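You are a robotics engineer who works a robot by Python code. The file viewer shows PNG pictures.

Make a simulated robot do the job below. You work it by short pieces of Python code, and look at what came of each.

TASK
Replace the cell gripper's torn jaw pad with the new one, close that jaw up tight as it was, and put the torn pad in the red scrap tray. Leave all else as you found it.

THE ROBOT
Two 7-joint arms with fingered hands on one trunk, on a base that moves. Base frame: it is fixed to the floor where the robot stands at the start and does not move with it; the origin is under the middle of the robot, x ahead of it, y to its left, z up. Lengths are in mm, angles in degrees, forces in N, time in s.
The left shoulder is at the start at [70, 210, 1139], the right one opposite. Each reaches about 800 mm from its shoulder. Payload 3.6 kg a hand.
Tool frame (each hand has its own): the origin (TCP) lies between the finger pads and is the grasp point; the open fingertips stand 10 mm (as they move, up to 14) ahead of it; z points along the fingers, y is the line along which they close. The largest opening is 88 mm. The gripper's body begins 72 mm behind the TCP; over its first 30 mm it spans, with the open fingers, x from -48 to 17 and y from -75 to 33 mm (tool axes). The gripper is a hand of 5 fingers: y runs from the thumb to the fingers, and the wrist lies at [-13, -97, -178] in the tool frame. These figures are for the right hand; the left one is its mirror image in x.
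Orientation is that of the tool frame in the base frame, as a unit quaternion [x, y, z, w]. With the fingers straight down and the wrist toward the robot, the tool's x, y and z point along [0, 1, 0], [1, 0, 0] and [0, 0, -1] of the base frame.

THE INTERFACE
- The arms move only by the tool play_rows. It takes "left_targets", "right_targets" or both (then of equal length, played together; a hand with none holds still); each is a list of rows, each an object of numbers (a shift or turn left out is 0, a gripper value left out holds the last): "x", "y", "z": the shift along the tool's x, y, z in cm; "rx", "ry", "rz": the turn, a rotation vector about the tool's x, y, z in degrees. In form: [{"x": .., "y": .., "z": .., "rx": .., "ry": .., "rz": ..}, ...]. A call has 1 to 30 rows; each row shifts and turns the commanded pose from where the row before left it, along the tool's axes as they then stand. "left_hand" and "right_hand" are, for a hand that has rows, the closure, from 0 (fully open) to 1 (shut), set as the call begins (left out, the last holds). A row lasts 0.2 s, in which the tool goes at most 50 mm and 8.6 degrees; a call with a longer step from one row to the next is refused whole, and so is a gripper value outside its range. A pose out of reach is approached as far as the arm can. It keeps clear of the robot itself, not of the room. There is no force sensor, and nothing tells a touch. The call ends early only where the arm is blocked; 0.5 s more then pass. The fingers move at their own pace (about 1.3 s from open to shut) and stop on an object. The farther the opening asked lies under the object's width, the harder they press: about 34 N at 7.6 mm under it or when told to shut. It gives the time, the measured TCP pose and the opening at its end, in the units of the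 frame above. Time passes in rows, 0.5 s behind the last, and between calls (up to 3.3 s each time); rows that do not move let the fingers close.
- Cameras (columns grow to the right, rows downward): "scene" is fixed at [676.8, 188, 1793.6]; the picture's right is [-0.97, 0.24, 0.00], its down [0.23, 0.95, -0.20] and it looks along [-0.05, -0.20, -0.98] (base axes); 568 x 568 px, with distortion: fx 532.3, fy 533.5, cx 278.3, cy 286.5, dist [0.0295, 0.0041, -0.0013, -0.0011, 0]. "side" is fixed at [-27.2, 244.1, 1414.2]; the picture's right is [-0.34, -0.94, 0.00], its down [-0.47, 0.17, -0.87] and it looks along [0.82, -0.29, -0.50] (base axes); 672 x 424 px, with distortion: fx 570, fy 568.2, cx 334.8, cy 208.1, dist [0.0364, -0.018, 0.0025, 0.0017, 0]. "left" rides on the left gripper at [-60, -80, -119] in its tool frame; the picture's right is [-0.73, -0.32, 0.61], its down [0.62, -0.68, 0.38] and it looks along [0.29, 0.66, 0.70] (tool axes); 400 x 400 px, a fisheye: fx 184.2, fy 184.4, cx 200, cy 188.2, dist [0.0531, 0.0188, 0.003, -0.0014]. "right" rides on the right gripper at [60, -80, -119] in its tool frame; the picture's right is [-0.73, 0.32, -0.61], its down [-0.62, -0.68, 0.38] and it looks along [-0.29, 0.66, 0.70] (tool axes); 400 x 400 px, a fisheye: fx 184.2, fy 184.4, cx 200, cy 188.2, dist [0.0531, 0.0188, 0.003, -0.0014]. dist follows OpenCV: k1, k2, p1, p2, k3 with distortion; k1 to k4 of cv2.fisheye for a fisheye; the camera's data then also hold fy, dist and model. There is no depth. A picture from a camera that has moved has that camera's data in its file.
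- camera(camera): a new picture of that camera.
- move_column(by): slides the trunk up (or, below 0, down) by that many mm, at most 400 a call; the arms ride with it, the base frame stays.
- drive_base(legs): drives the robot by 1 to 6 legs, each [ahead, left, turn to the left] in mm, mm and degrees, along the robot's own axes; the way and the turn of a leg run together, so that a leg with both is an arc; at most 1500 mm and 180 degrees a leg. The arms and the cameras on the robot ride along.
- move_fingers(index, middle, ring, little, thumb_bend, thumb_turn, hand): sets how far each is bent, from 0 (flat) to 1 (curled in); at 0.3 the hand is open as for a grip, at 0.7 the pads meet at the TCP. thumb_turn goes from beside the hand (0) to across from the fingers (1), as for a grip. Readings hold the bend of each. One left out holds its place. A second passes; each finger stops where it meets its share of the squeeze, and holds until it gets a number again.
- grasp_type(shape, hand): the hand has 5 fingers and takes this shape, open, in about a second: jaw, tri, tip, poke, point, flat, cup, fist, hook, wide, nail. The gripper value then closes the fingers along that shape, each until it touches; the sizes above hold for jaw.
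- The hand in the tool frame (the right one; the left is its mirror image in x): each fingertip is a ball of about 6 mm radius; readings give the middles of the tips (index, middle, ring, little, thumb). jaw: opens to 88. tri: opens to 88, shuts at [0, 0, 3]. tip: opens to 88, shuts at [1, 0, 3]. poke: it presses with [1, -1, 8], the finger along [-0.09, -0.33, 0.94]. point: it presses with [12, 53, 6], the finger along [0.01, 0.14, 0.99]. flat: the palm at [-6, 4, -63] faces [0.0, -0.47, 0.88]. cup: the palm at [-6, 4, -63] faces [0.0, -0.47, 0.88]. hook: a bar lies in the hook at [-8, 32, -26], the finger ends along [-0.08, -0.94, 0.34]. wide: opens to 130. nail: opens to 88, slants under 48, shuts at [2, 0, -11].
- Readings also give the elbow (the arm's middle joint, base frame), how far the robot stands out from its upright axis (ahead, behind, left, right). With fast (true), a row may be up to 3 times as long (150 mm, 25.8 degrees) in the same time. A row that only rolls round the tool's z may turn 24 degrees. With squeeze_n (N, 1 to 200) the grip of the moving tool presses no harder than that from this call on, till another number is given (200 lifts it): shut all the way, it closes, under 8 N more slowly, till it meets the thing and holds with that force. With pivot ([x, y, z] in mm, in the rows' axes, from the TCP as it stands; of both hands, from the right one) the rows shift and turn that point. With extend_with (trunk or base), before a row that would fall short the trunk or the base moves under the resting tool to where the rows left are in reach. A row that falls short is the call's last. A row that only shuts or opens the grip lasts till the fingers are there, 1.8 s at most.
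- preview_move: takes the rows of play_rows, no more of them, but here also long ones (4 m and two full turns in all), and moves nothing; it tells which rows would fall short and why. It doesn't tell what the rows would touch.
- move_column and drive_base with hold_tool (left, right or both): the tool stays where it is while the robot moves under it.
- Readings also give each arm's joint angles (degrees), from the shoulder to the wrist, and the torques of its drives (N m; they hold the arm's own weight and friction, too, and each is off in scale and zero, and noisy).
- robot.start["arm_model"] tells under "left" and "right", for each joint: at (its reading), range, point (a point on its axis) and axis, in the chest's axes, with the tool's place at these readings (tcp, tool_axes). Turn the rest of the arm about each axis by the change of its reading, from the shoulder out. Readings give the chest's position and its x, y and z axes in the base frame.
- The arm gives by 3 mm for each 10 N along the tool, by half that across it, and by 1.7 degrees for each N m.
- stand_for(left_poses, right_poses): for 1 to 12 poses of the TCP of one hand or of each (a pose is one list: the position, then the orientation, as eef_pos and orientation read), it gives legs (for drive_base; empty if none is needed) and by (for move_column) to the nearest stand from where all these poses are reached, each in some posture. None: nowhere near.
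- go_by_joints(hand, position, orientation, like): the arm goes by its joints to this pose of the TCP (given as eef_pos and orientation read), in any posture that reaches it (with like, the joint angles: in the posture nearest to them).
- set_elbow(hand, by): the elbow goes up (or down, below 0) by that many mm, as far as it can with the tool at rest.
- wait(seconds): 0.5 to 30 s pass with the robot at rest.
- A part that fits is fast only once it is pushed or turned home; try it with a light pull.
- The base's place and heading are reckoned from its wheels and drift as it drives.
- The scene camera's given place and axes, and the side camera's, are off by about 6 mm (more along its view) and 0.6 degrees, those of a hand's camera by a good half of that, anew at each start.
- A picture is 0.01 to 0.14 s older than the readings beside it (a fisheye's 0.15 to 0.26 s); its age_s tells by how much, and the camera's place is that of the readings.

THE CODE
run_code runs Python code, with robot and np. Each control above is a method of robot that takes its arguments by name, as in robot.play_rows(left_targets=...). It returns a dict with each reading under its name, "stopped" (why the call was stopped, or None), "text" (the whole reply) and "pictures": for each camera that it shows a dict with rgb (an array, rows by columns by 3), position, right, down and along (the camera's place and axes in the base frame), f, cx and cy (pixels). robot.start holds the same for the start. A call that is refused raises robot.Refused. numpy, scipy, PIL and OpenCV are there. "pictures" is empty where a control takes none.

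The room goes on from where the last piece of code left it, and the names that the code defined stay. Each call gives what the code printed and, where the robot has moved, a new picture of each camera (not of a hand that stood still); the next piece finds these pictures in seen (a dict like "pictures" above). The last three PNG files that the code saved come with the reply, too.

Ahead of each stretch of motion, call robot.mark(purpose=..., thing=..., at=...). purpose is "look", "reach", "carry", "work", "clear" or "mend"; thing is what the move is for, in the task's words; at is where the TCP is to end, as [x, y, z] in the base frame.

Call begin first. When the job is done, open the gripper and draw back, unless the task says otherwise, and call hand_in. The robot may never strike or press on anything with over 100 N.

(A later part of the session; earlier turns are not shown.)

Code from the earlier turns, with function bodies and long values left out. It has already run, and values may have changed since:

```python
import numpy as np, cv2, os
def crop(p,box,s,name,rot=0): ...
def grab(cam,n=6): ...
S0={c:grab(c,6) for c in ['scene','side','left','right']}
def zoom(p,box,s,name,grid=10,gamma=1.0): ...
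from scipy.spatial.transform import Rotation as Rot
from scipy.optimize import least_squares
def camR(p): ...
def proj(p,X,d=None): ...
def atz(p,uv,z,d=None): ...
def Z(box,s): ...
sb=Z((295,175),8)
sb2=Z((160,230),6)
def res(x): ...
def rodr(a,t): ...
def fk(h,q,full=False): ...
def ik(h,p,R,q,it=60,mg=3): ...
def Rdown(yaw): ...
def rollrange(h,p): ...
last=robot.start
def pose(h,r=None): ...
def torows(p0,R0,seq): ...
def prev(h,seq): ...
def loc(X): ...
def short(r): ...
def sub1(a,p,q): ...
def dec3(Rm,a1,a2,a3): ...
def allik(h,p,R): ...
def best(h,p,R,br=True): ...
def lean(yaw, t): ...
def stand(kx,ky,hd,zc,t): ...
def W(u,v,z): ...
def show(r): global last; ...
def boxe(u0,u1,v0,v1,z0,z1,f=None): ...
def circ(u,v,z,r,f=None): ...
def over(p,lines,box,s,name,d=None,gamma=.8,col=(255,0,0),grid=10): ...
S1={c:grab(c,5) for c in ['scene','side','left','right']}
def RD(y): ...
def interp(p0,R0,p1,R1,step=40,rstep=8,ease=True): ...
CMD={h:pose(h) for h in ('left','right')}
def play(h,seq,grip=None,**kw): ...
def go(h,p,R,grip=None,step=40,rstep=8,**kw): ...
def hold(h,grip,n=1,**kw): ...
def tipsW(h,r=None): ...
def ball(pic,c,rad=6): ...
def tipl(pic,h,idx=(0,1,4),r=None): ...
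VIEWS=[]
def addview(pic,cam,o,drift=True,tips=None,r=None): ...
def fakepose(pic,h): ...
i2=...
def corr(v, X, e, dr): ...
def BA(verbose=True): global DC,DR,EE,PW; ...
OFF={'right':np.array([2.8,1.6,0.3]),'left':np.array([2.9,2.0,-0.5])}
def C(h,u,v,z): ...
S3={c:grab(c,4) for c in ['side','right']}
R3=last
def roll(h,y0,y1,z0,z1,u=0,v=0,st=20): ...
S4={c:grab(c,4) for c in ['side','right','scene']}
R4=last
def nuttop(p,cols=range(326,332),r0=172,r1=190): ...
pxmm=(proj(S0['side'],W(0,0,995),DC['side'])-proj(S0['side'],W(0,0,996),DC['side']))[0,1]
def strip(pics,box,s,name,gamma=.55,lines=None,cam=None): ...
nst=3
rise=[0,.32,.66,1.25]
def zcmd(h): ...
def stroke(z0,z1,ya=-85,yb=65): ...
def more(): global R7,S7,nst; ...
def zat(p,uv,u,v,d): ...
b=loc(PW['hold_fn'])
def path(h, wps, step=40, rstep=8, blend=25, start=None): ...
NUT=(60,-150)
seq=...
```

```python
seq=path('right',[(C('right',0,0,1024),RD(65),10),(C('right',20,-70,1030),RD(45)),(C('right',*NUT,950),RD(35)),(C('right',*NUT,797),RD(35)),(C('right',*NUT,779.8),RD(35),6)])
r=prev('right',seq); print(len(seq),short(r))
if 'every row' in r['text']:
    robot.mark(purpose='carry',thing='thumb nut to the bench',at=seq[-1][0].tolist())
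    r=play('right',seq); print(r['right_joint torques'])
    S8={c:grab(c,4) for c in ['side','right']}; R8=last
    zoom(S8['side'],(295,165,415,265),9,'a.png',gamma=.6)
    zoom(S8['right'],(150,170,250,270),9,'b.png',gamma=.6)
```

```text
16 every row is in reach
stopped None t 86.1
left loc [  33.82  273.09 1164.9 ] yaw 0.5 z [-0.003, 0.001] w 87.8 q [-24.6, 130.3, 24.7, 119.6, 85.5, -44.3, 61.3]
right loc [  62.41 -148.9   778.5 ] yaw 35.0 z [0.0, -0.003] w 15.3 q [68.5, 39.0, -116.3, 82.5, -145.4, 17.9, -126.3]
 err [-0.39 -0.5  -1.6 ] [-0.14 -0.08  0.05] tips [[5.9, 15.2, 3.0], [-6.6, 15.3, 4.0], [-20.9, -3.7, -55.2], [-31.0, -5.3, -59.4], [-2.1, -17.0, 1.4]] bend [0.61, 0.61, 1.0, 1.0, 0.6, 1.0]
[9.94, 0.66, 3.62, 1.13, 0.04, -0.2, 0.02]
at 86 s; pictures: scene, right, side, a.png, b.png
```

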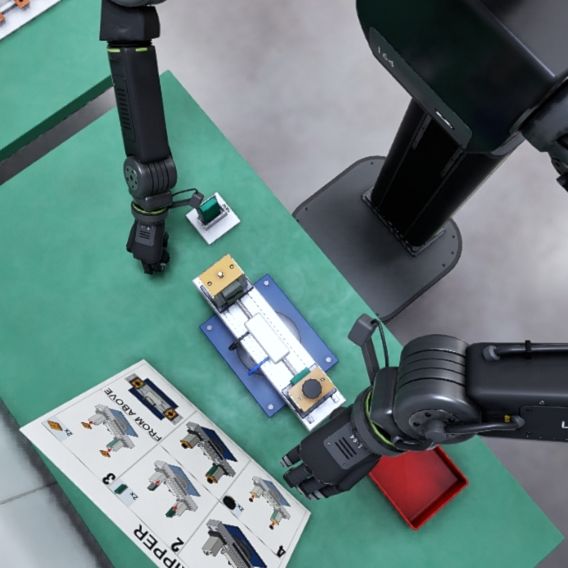

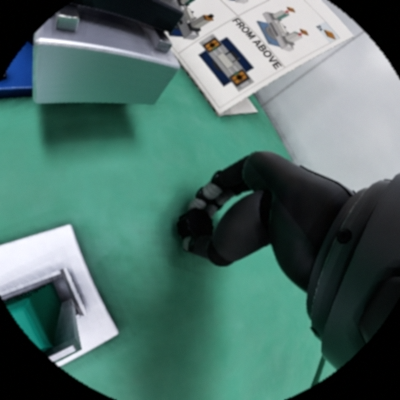

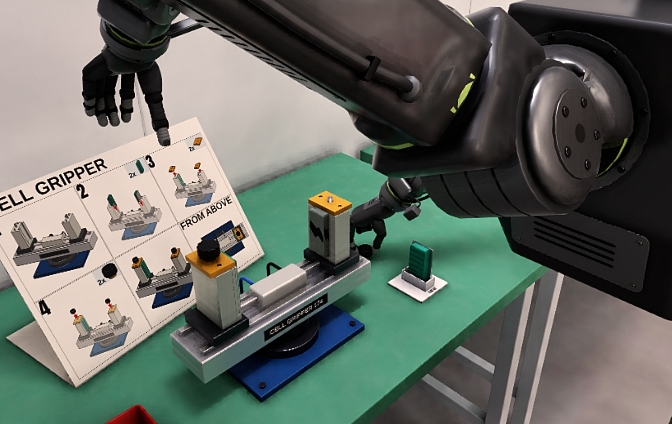

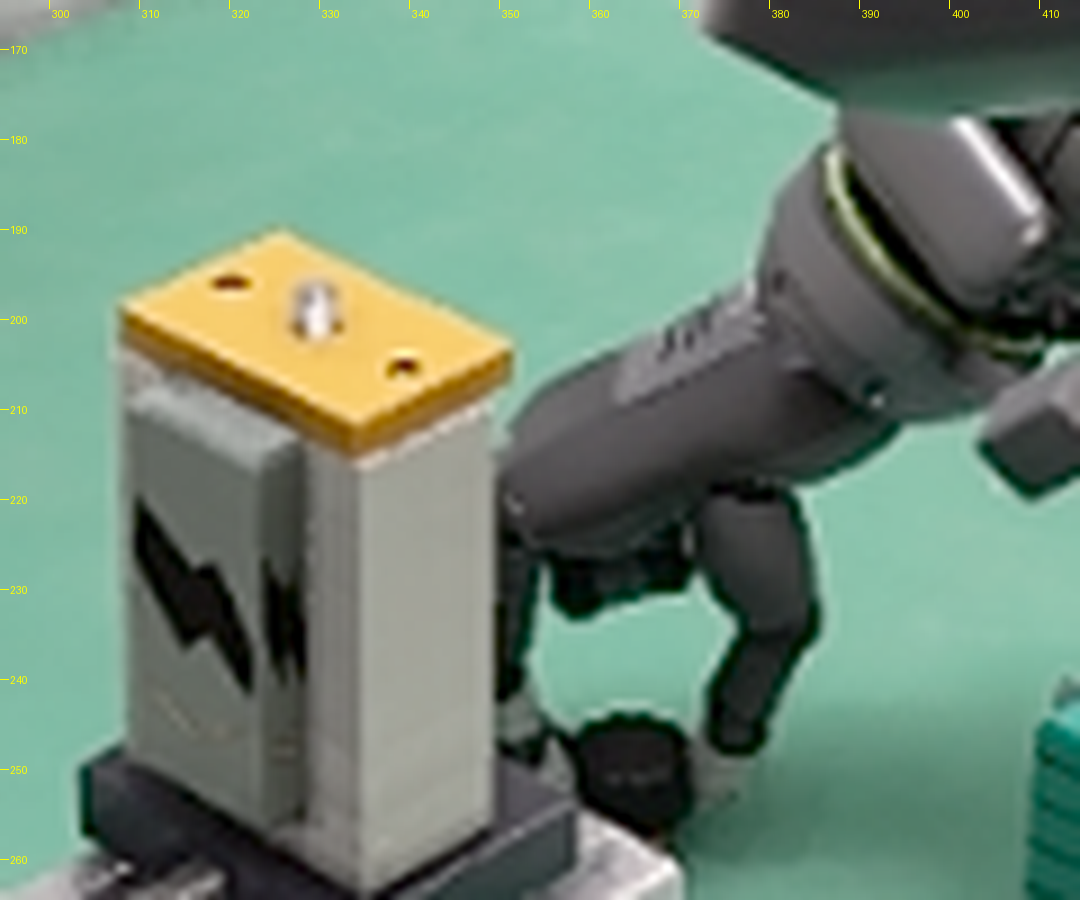

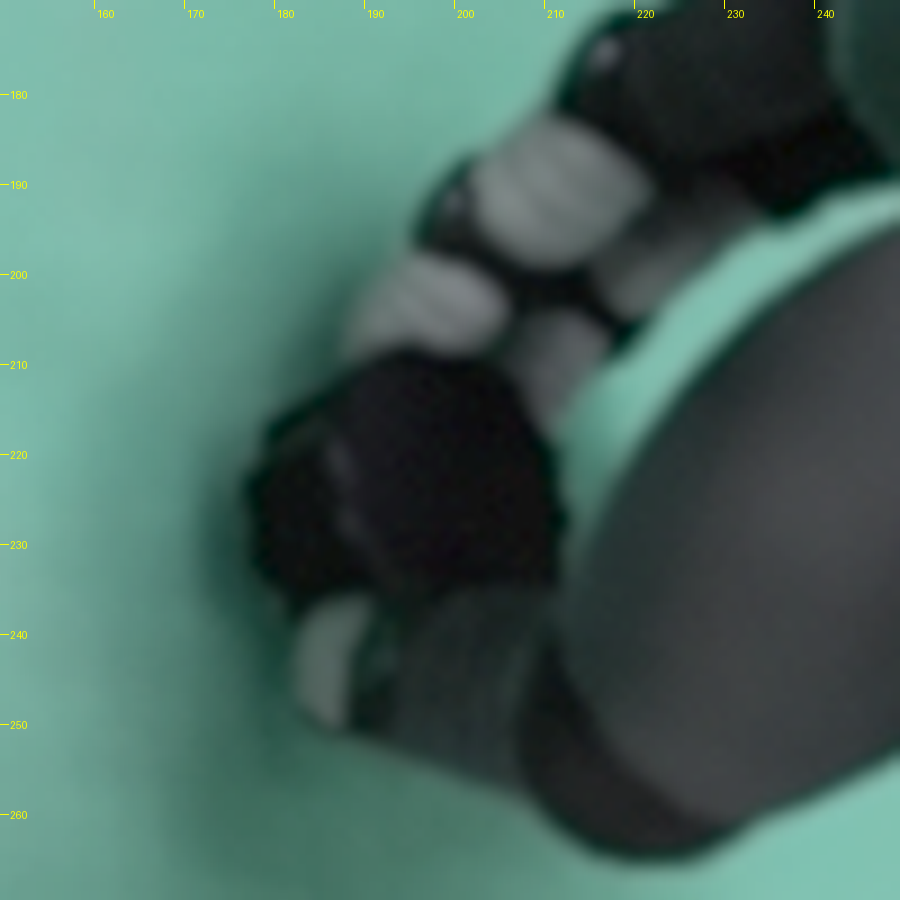

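```python
pts=[PW[n][None] for n in PW]
def overv(pic,h,lines,box,s,name,r=None,e=np.zeros(6),**k):
    v=dict(drift=True,p=pose(h,r)[0]); return over(pic,[corr(v,L,e,DR) for L in lines],box,s,name,DC[h],**k)
overv(S8['right'],'right',pts,(0,210,140,380),7,'a.png',gamma=.7)
overv(S8['right'],'right',pts,(0,0,200,130),6,'b.png',gamma=.7)
overv(S4['right'],'right',pts,(40,190,200,380),6,'c.png',r=R4,gamma=.8)
```

```text
at 86 s; pictures: a.png, b.png, c.png
```

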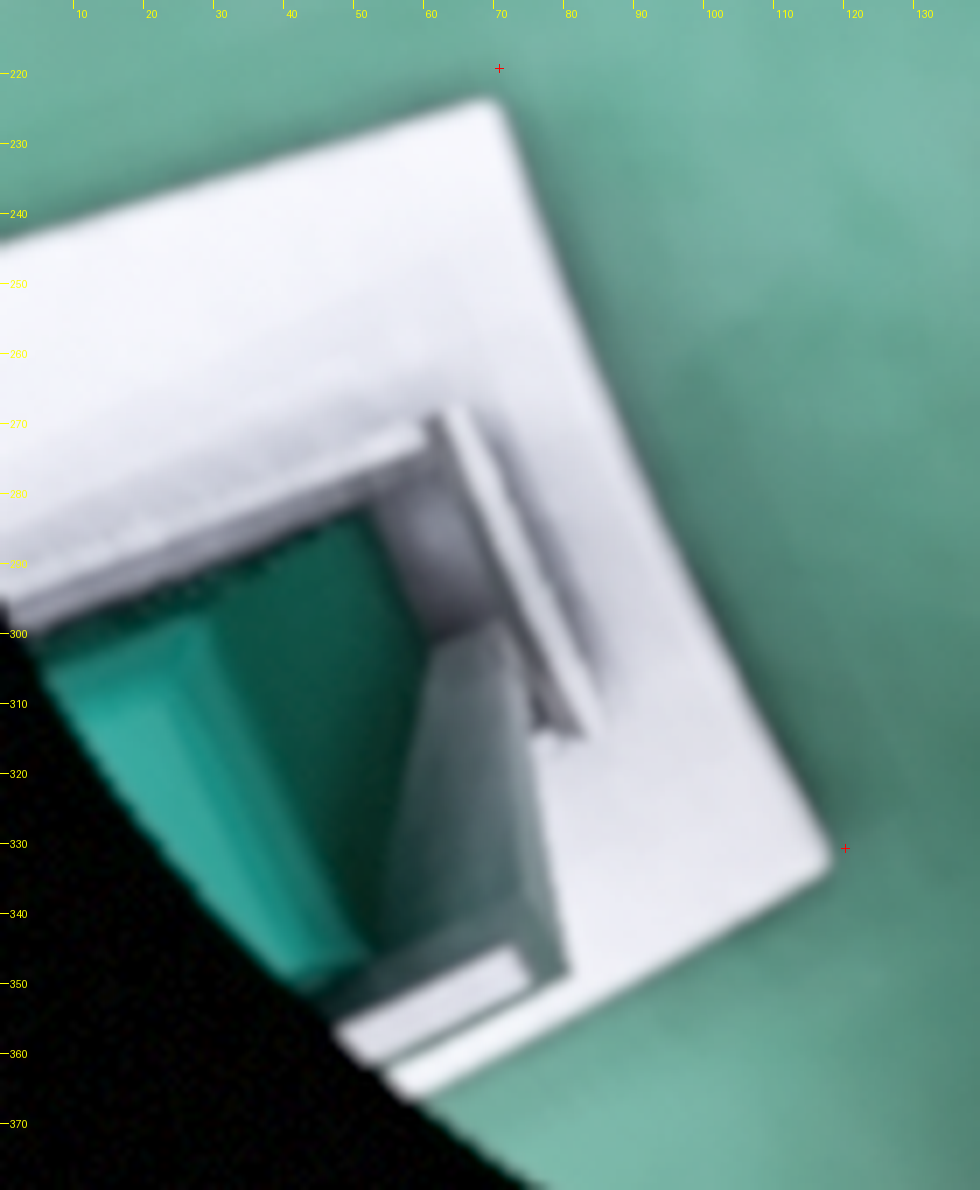

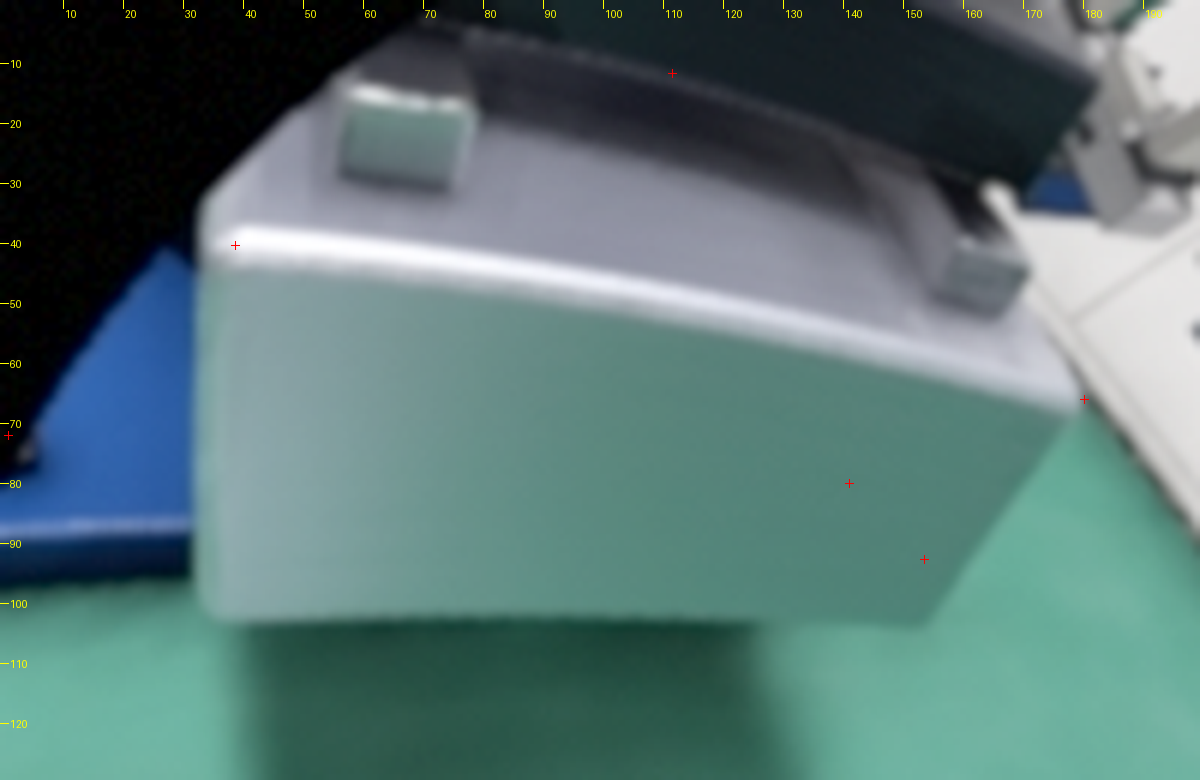

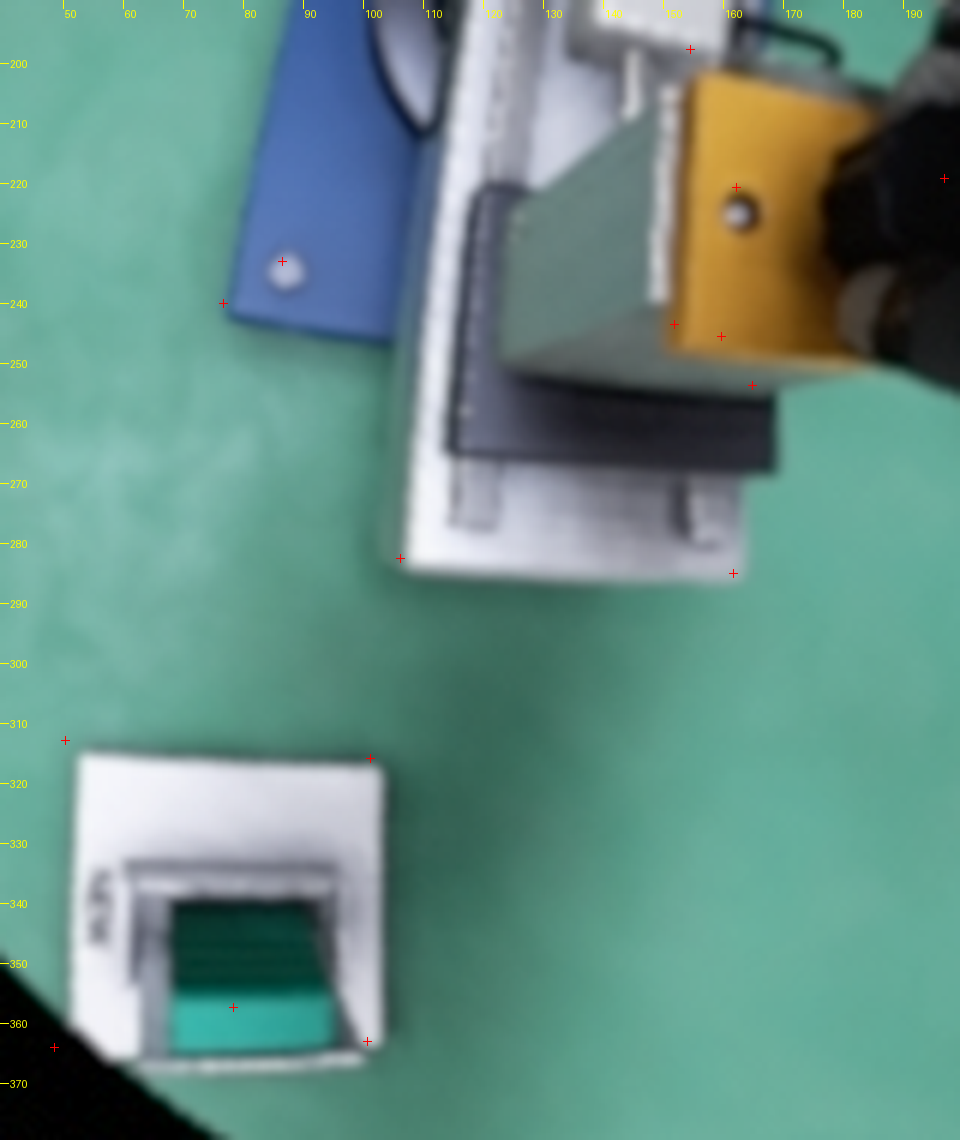

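```python
z=Z((40,190),6)
i4=addview(S4['right'],'right',{'holeRn':z(740,214),'cap_bn':z(675,350),'cap_fn':z(695,72),'boltRn':z(286,271),'blueRn':z(227,318),'railRn':z(402,571),'railRf':z(744,582),'hold_fn':z(77,752),'hold_ff':z(384,766),'hold_bf':z(385,1050)},r=R4)
z=Z((0,210),7); y=Z((0,0),6)
i8=addview(S8['right'],'right',{'hold_ff':z(497,93),'hold_bf':z(836,865),'railRn':y(215,245),'railRf':y(1080,402),'boltRn':y(15,452)},r=R8)
z=Z((135,160),8)
i3=addview(S3['right'],'right',{'holeRf':z(256,423),'cap_bf':z(291,254),'cap_ff':z(104,520),'railRf':z(36,335),'hold_bf':z(384,260)},r=R3)
BA()
def truepose(i):
    v=VIEWS[i]; r=least_squares(lambda X:corr(v,X,EE[i],DR)-v['p'],v['p']); return loc(r.x)
for i in (i2,i3,i4,i8): print(i,'true',truepose(i),'read',loc(VIEWS[i]['p']))
```

```text
0 scene e [-0.  0. -0.  0.  0.  0.] rms 0.26 {'capL_bn': [-0.1, -1.3]}
1 side e [ 0. -0.  0.  0. -0.  0.] rms 0.22 {'knob': [-0.1, 0.8]}
2 left e [ 0.31 -0.91 -0.48  0.03 -0.   -0.06] rms 0.28 {'cap_fn': [-0.8, -0.1], 'cap_ff': [0.2, 0.8], 'knobL': [-0.7, -0.1]}
3 right e [ 0.18  0.06 -0.16 -0.05 -0.04  0.04] rms 0.25 {}
4 left e [-0.49  0.5   0.75 -0.01  0.    0.02] rms 0.2 {}
5 right e [ 0.11 -0.67  0.18 -0.04  0.06 -0.05] rms 0.21 {}
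6 right e [ 0.49  0.87 -0.84  0.3  -0.14  0.  ] rms 0.21 {}
7 right e [ 1.46 -0.53  0.01  0.16 -0.09  0.43] rms 0.34 {'railRn': [0.7, -0.1], 'hold_bf': [-0.7, -0.2]}
8 right e [-0.25 -0.33 -0.58 -0.12 -0.1  -0.45] rms 0.27 {}
9 right e [-0.76  0.31  0.12 -0.09 -0.05  0.06] rms 0.22 {}
{'scene': array([-0.37,  0.46,  2.76, -0.01, -0.52,  0.15]), 'side': array([ 2.34,  1.72,  8.48,  0.49, -0.02,  0.29]), 'left': array([ 0.4 ,  0.9 ,  0.72, -0.06,  0.01, -0.13]), 'right': array([ 1.96, -0.71,  0.85, -0.22, -0.3 ,  0.41])}
drift [ 2.27  2.24 -1.32  0.23] loc 2.9960567155705715 1.0925331616688443
6 true [  -3.24   -0.41 1030.07] read [   0.56    1.25 1027.9 ]
9 true [ -0.21  -0.66 990.8 ] read [  2.22   1.03 989.6 ]
7 true [ -1.24   0.97 992.2 ] read [  2.85   0.96 990.9 ]
8 true [  59.18 -150.04  780.4 ] read [  62.41 -148.9   778.5 ]
at 86 s; pictures: none, as the robot has not moved
```

```python
robot.mark(purpose='clear',thing='thumb nut',at=C('right',*NUT,830).tolist())
r=hold('right',.1)
seq=path('right',[(C('right',*NUT,830),RD(35),25),(C('right',50,-140,990),RD(20)),(C('right',20,-70,1030),RD(5)),(C('right',0.5,0,1020),RD(0)),(C('right',0.5,0,1000),RD(0),20)])
print(len(seq),short(prev('right',seq)))
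robot.mark(purpose='reach',thing='orange cap of the jaw',at=C('right',0,0,975.5).tolist())
r=play('right',seq)
S9={c:grab(c,5) for c in ['side','right','scene']}; R9=last
pts=[PW[n][None] for n in PW]
overv(S9['right'],'right',pts+boxe(-30,30,-20,19.5,967,975),(130,170,250,290),9,'a.png',gamma=.7)
overv(S9['right'],'right',pts,(0,100,220,400),4,'b.png',gamma=.7)
zoom(S9['side'],(295,165,395,265),9,'c.png',gamma=.6)
```

```text
stopped None t 87.7
left loc [  33.77  273.23 1164.9 ] yaw 0.5 z [-0.003, 0.001] w 87.8 q [-24.6, 130.3, 24.7, 119.6, 85.5, -44.3, 61.3]
right loc [  62.55 -148.85  778.5 ] yaw 35.0 z [0.0, -0.003] w 79.7 q [68.5, 39.0, -116.3, 82.5, -145.4, 17.9, -126.3]
 err [-0.25 -0.45 -1.6 ] [-0.14 -0.08  0.05] tips [[7.2, 46.5, 3.9], [-7.4, 46.1, 2.5], [-21.0, -5.9, -47.3], [-29.9, -7.1, -51.5], [0.2, -46.4, 2.4]] bend [0.33, 0.34, 0.95, 0.96, 0.34, 0.98]
13 every row is in reach
stopped None t 90.8
left loc [  33.8   273.54 1164.8 ] yaw 0.5 z [-0.003, 0.001] w 87.8 q [-24.7, 130.4, 24.7, 119.7, 85.4, -44.3, 61.4]
right loc [   4.09    1.5  1000.4 ] yaw -0.3 z [0.001, -0.002] w 80.3 q [103.0, 18.2, -118.9, 116.6, -128.7, 71.6, -68.4]
 err [ 0.79 -0.1   0.1 ] [-0.06 -0.1  -0.28] tips [[6.8, 44.8, 4.1], [-7.4, 46.1, 2.5], [-21.0, -5.9, -47.3], [-30.9, -7.0, -52.2], [0.0, -45.3, 2.9]] bend [0.33, 0.34, 0.95, 0.96, 0.33, 0.98]
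at 91 s; pictures: scene, right, side, a.png, b.png, c.png
```

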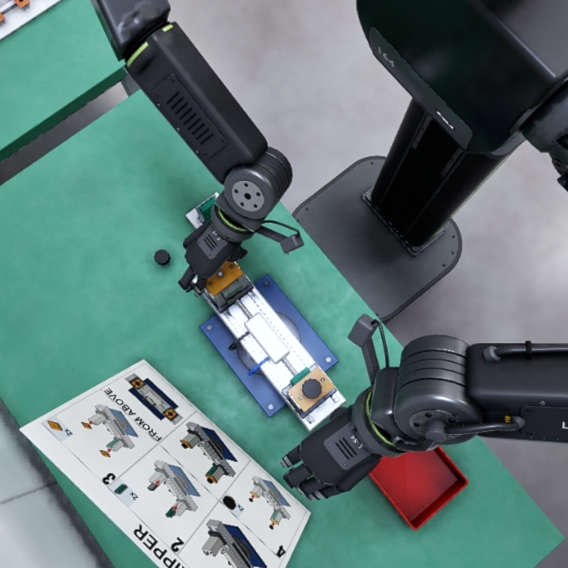

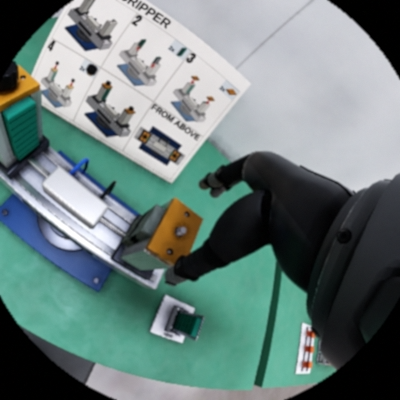

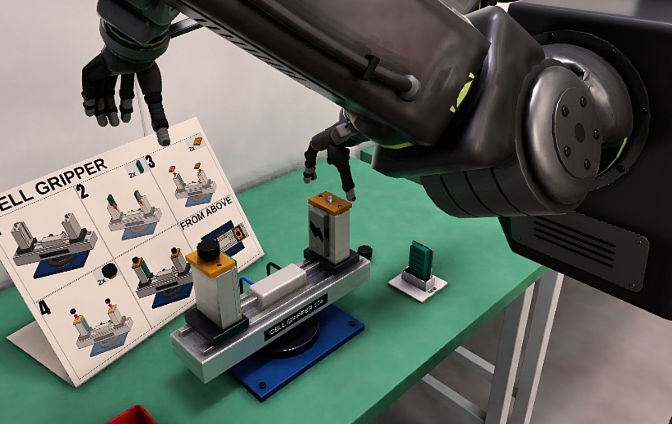

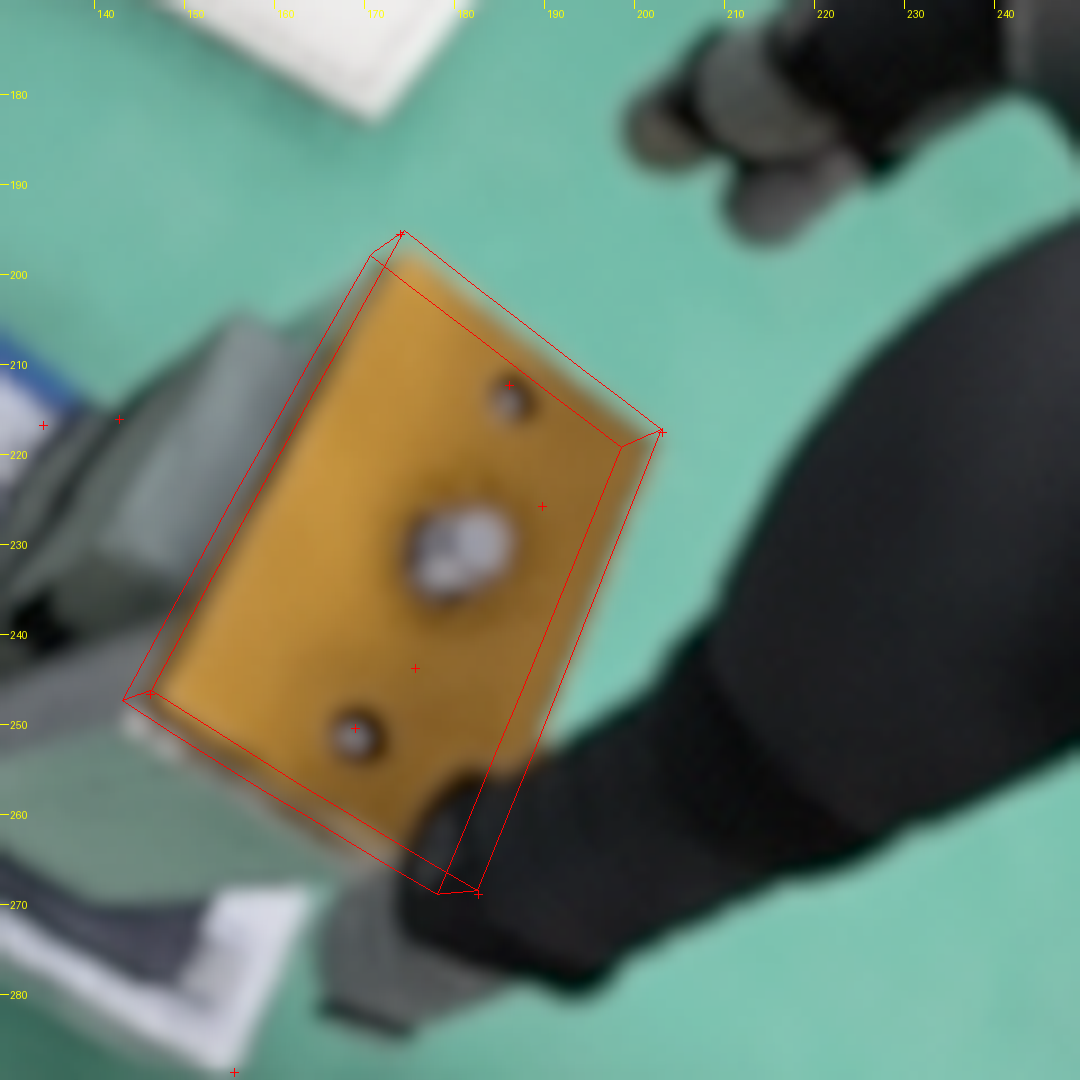

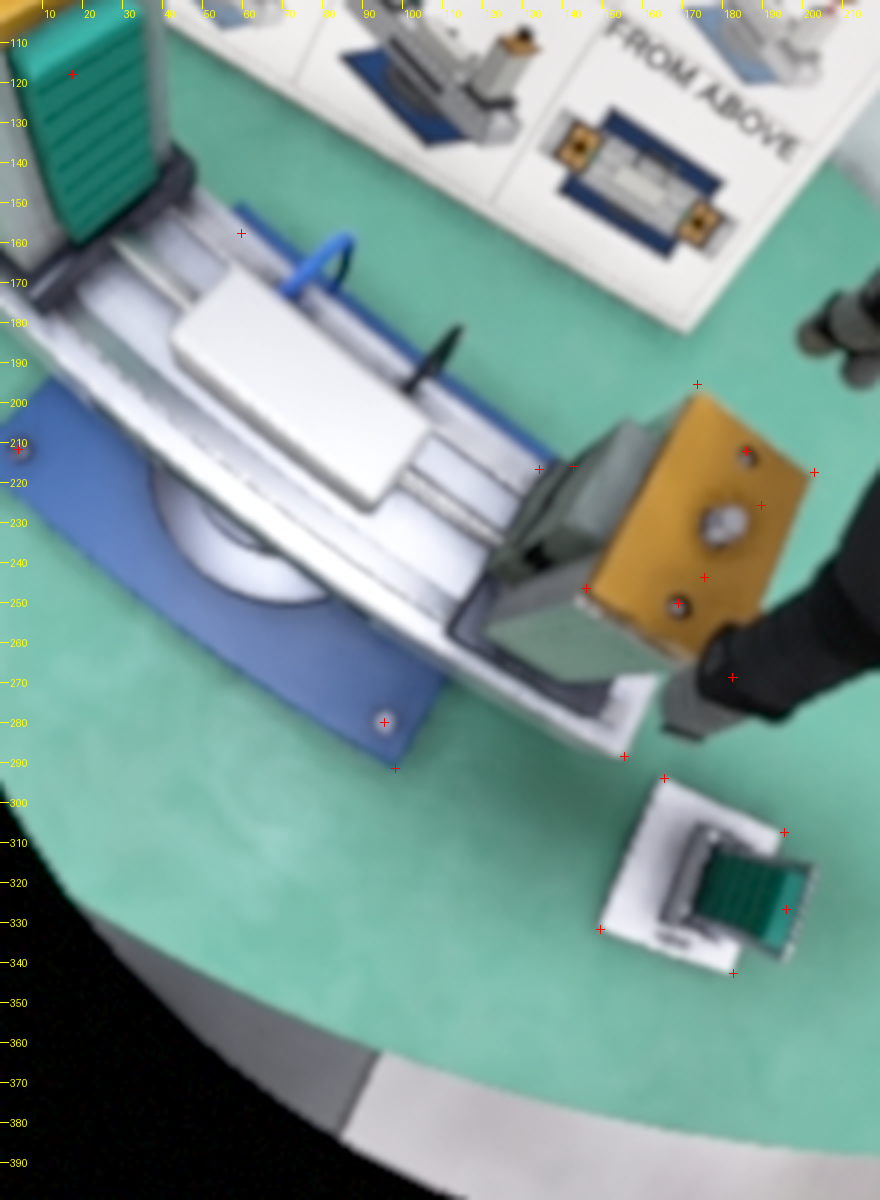

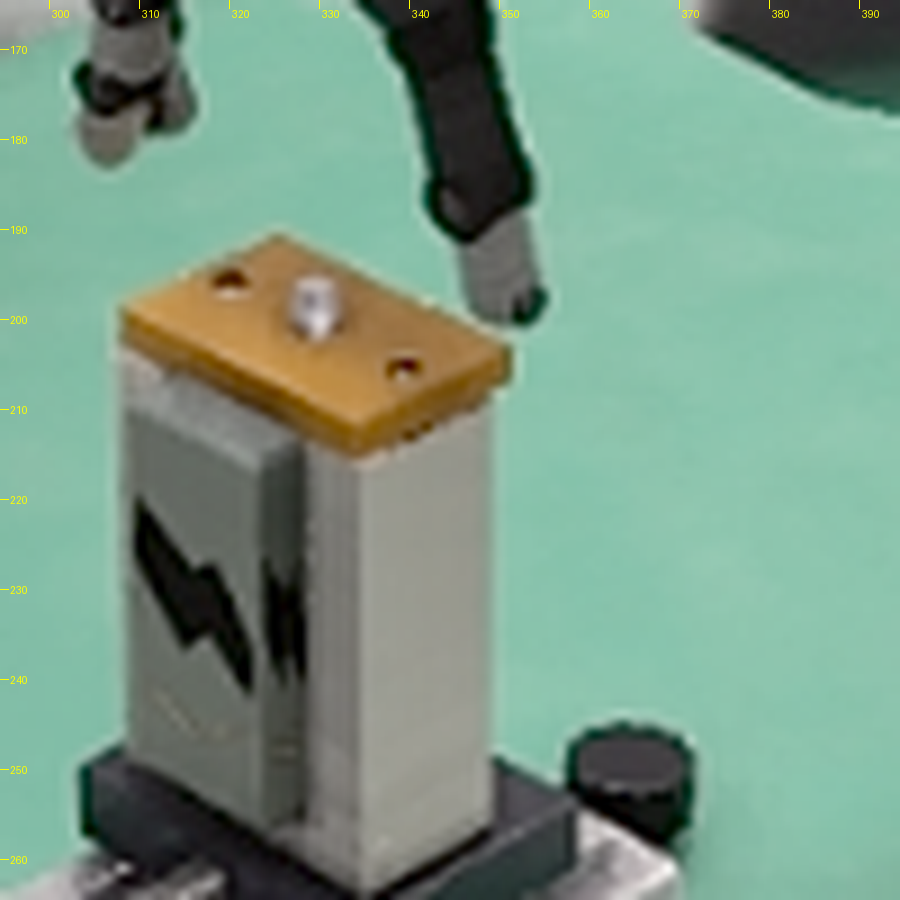

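```python
z=Z((130,170),9); y=Z((0,100),4)
i9=addview(S9['right'],'right',{'holeRf':z(511,399),'holeRn':z(357,736),'cap_ff':z(408,247),'cap_bf':z(657,443),'cap_fn':z(155,697),'railRn':z(236,1074),'boltRn':y(384,721),'boltLn':y(20,452),'blueRn':y(397,767),'hold_ff':y(664,775),'hold_fn':y(599,929),'hold_bn':y(734,974),'hold_bf':y(786,831)},tips={0:z(668,128),1:z(769,200)},r=R9)
BA()
for i in (i2,i3,i4,i8,i9): print(i,'true',truepose(i),'read',loc(VIEWS[i]['p']))
print({n:loc(PW[n]).round(1).tolist() for n in ['knob','holeRf','holeRn','cap_bf','cap_ff','cap_bn','cap_fn','newpad']})
def overi(i,lines,box,s,name,**k):
    v=VIEWS[i]; return over(v['pic'],[corr(v,L,EE[i],DR) for L in lines],box,s,name,DC[v['cam']],**k)
jaw=boxe(-32,32,-13,20,877,967); pad=boxe(-17,17,20,30,886,963); cap=boxe(-30,30,-20,19.5,967,975)
overi(i9,jaw+pad+cap+circ(0,0,981,4),(110,180,220,290),10,'a.png',gamma=.7)
overi(i2,jaw+pad+cap,(100,190,210,290),10,'b.png',gamma=.7)
over(S9['side'],jaw+pad+cap+circ(0,0,981,4),(295,180,375,275),11,'c.png',DC['side'])
```

```text
0 scene e [-0.  0. -0. -0.  0.  0.] rms 0.27 {'capL_bn': [-0.1, -1.3]}
1 side e [ 0.  0.  0. -0.  0.  0.] rms 0.24 {'knob': [-0.1, 0.8]}
2 left e [ 0.33 -0.91 -0.48  0.04 -0.01 -0.06] rms 0.29 {'cap_fn': [-0.9, -0.1], 'cap_ff': [0.2, 0.7], 'knobL': [-0.7, -0.1]}
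3 right e [ 0.15  0.27 -0.29 -0.04 -0.05  0.06] rms 0.26 {}
4 left e [-0.51  0.5   0.75 -0.02  0.    0.01] rms 0.21 {}
5 right e [ 0.05 -0.46  0.43 -0.06  0.1  -0.05] rms 0.2 {}
6 right e [ 0.86  0.93 -0.59  0.28 -0.11  0.01] rms 0.2 {}
7 right e [ 0.78 -0.36  0.09  0.13 -0.11  0.49] rms 0.3 {'railRn': [0.7, -0.1]}
8 right e [-0.81 -0.13 -0.57 -0.14 -0.09 -0.52] rms 0.25 {}
9 right e [-0.32  0.28  0.3  -0.08 -0.03  0.04] rms 0.28 {'cap_ff': [0.2, -0.8]}
10 right e [ 0.14 -0.48 -0.82  0.08 -0.05  0.02] rms 0.28 {}
{'scene': array([-0.37,  0.28,  2.77, -0.02, -0.52,  0.14]), 'side': array([ 2.43,  1.66,  8.55,  0.49, -0.03,  0.29]), 'left': array([ 0.42,  0.86,  0.71, -0.07,  0.  , -0.13]), 'right': array([ 1.64, -1.27,  1.02, -0.24, -0.31,  0.36])}
drift [ 2.42  2.33 -1.6   0.25] loc 3.1732428021646926 1.108177396700575
6 true [  -3.78   -0.33 1030.09] read [   0.56    1.25 1027.9 ]
9 true [ -0.78  -0.46 990.9 ] read [  2.22   1.03 989.6 ]
7 true [ -0.87   0.51 992.42] read [  2.85   0.96 990.9 ]
8 true [  59.37 -150.49  780.67] read [  62.41 -148.9   778.5 ]
10 true [   0.99    0.88 1002.82] read [   4.09    1.5  1000.4 ]
{'knob': [-0.5, -0.3, 995.0], 'holeRf': [21.7, -0.1, 975.0], 'holeRn': [-22.1, -0.5, 975.1], 'cap_bf': [29.6, -20.3, 974.8], 'cap_ff': [29.3, 19.4, 974.9], 'cap_bn': [-30.1, -20.6, 974.4], 'cap_fn': [-30.0, 19.3, 974.4], 'newpad': [-69.8, -153.3, 848.4]}
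at 91 s; pictures: a.png, b.png, c.png
```

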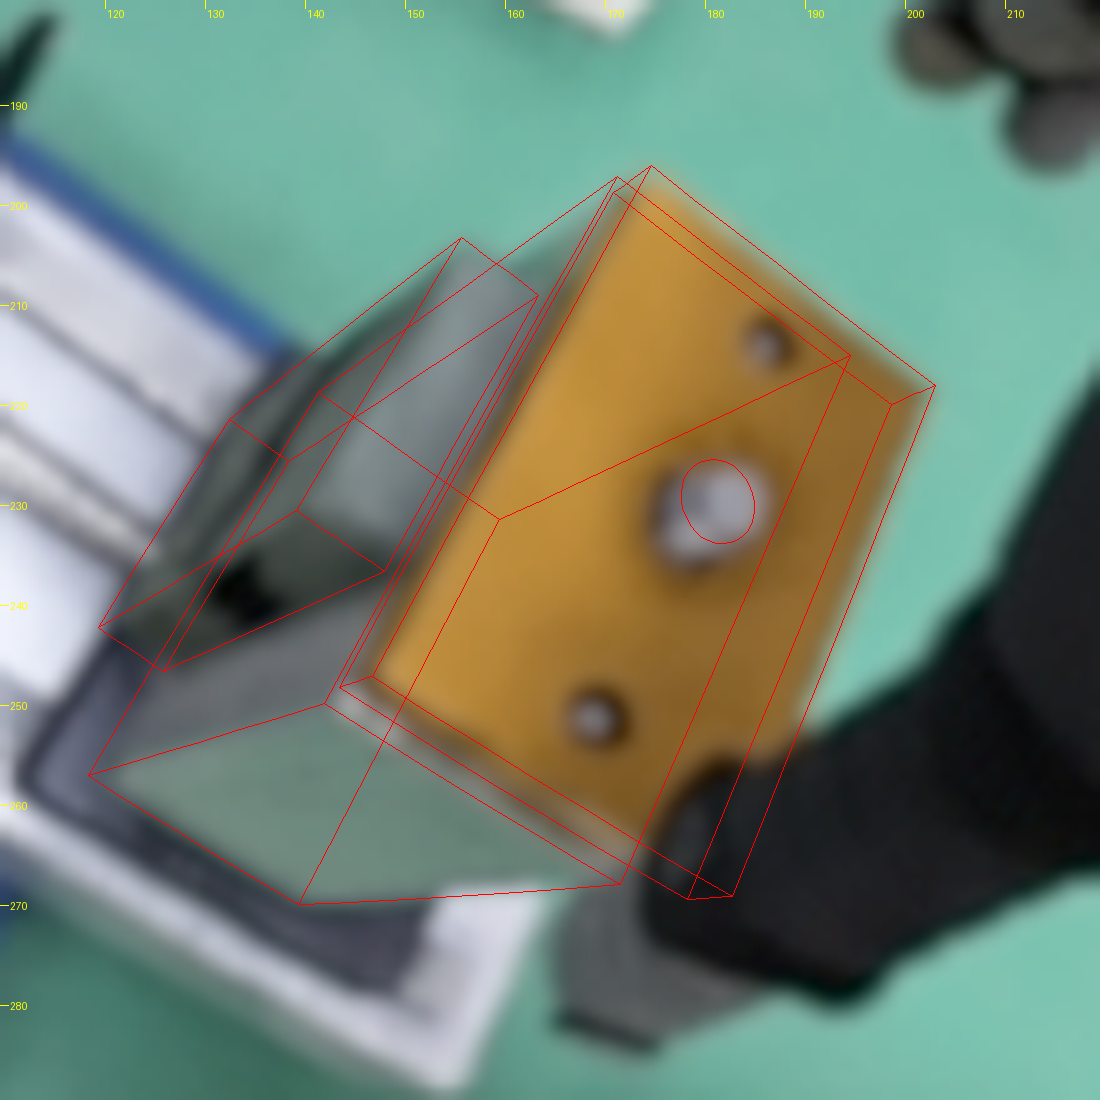

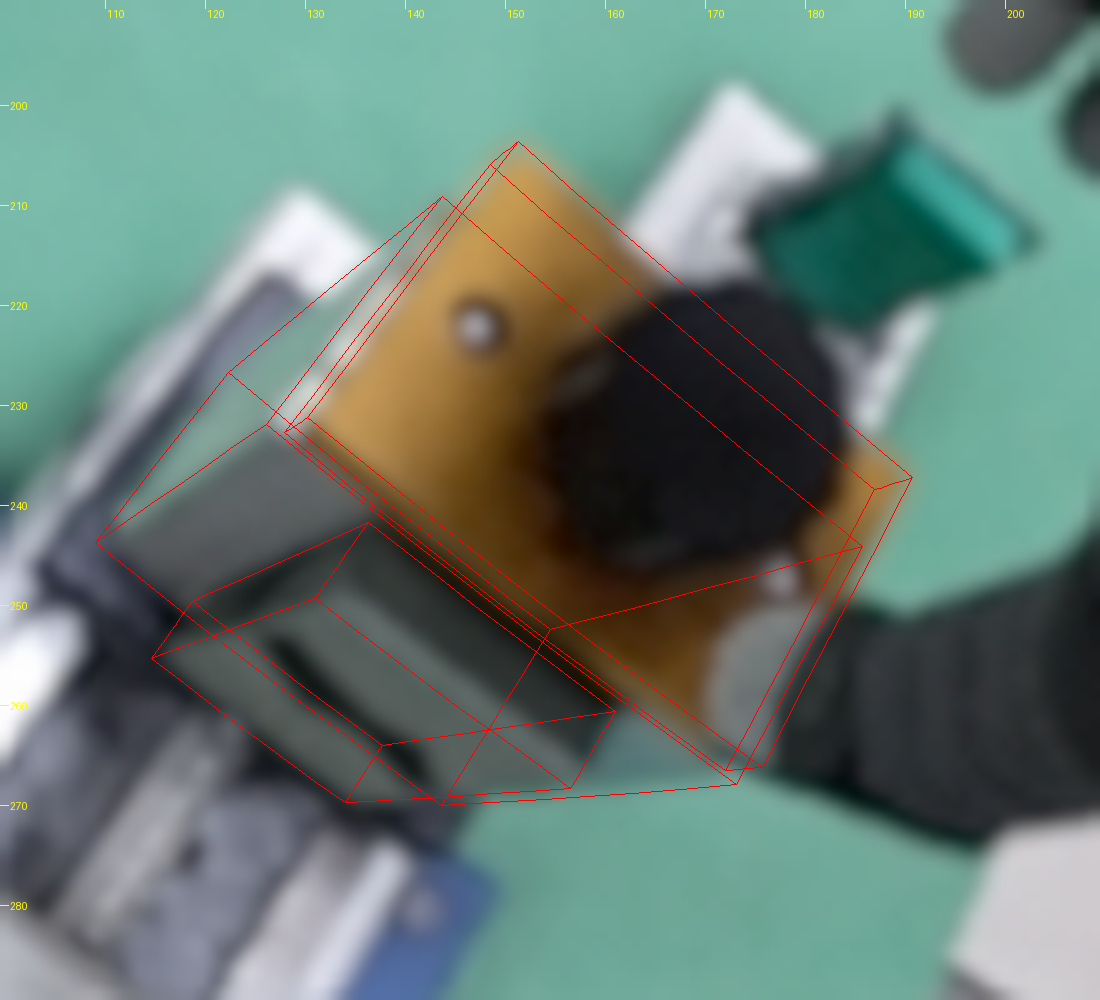

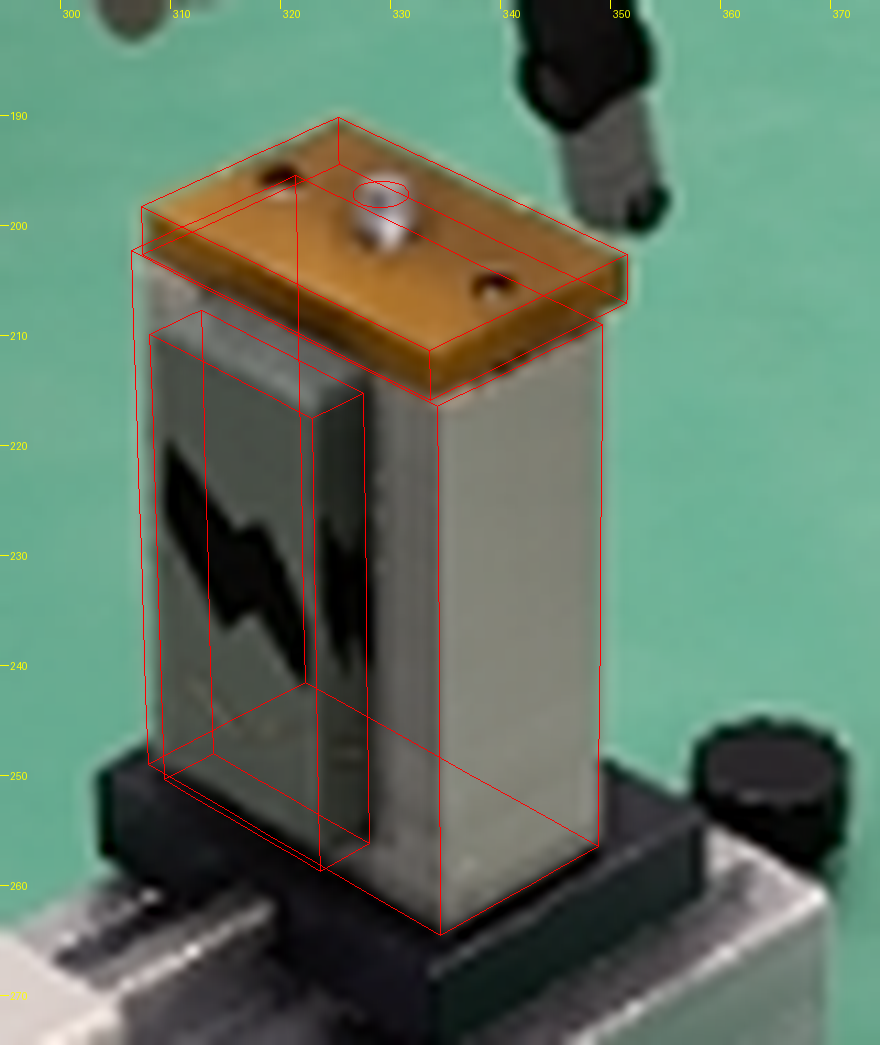

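```python
OFF['right']=OFF['right']+np.array([-0.5,-1.0,-2.5])
r=go('right',C('right',-0.2,-0.3,975.3),RD(0.2),step=14)
S10={c:grab(c,5) for c in ['side','right']}; R10=last
def tipsTrue(h,p,R,r=None): return [p+R@np.array(t) for t in (r or last)[h+'_fingertips']]
T=tipsTrue('right',W(-.2,-.3,975.3),RD(0))
over(S10['side'],[ball(S10['side'],T[i]) for i in (0,1,4)],(290,170,370,230),13,'a.png',DC['side'],gamma=.6)
def overT(pic,h,p,R,lines,box,s,name,r=None,**k):
    pr,Rr=pose(h,r); return over(pic,[pr+(L-p)@R@Rr.T for L in lines],box,s,name,DC[h],**k)
overT(S10['right'],'right',W(-.2,-.3,975.3),RD(0),cap+circ(22,0,975,3)+circ(-22,0,975,3),(130,170,250,290),9,'b.png',gamma=.6)
```

```text
stopped None t 92.3
left loc [  35.11  274.48 1164.  ] yaw 0.5 z [-0.003, 0.001] w 87.8 q [-24.7, 130.3, 24.7, 119.7, 85.4, -44.3, 61.4]
right loc [  0.35   0.79 971.7 ] yaw -0.3 z [0.001, -0.002] w 80.3 q [99.5, 17.4, -120.9, 115.2, -133.0, 71.0, -66.4]
 err [-1.75  0.49 -1.4 ] [-0.06 -0.1  -0.48] tips [[6.8, 44.8, 4.1], [-7.4, 46.1, 2.5], [-21.0, -5.9, -47.3], [-30.9, -7.0, -52.2], [0.0, -45.3, 2.9]] bend [0.33, 0.34, 0.95, 0.96, 0.33, 0.98]
at 92 s; pictures: scene, right, side, a.png, b.png
```

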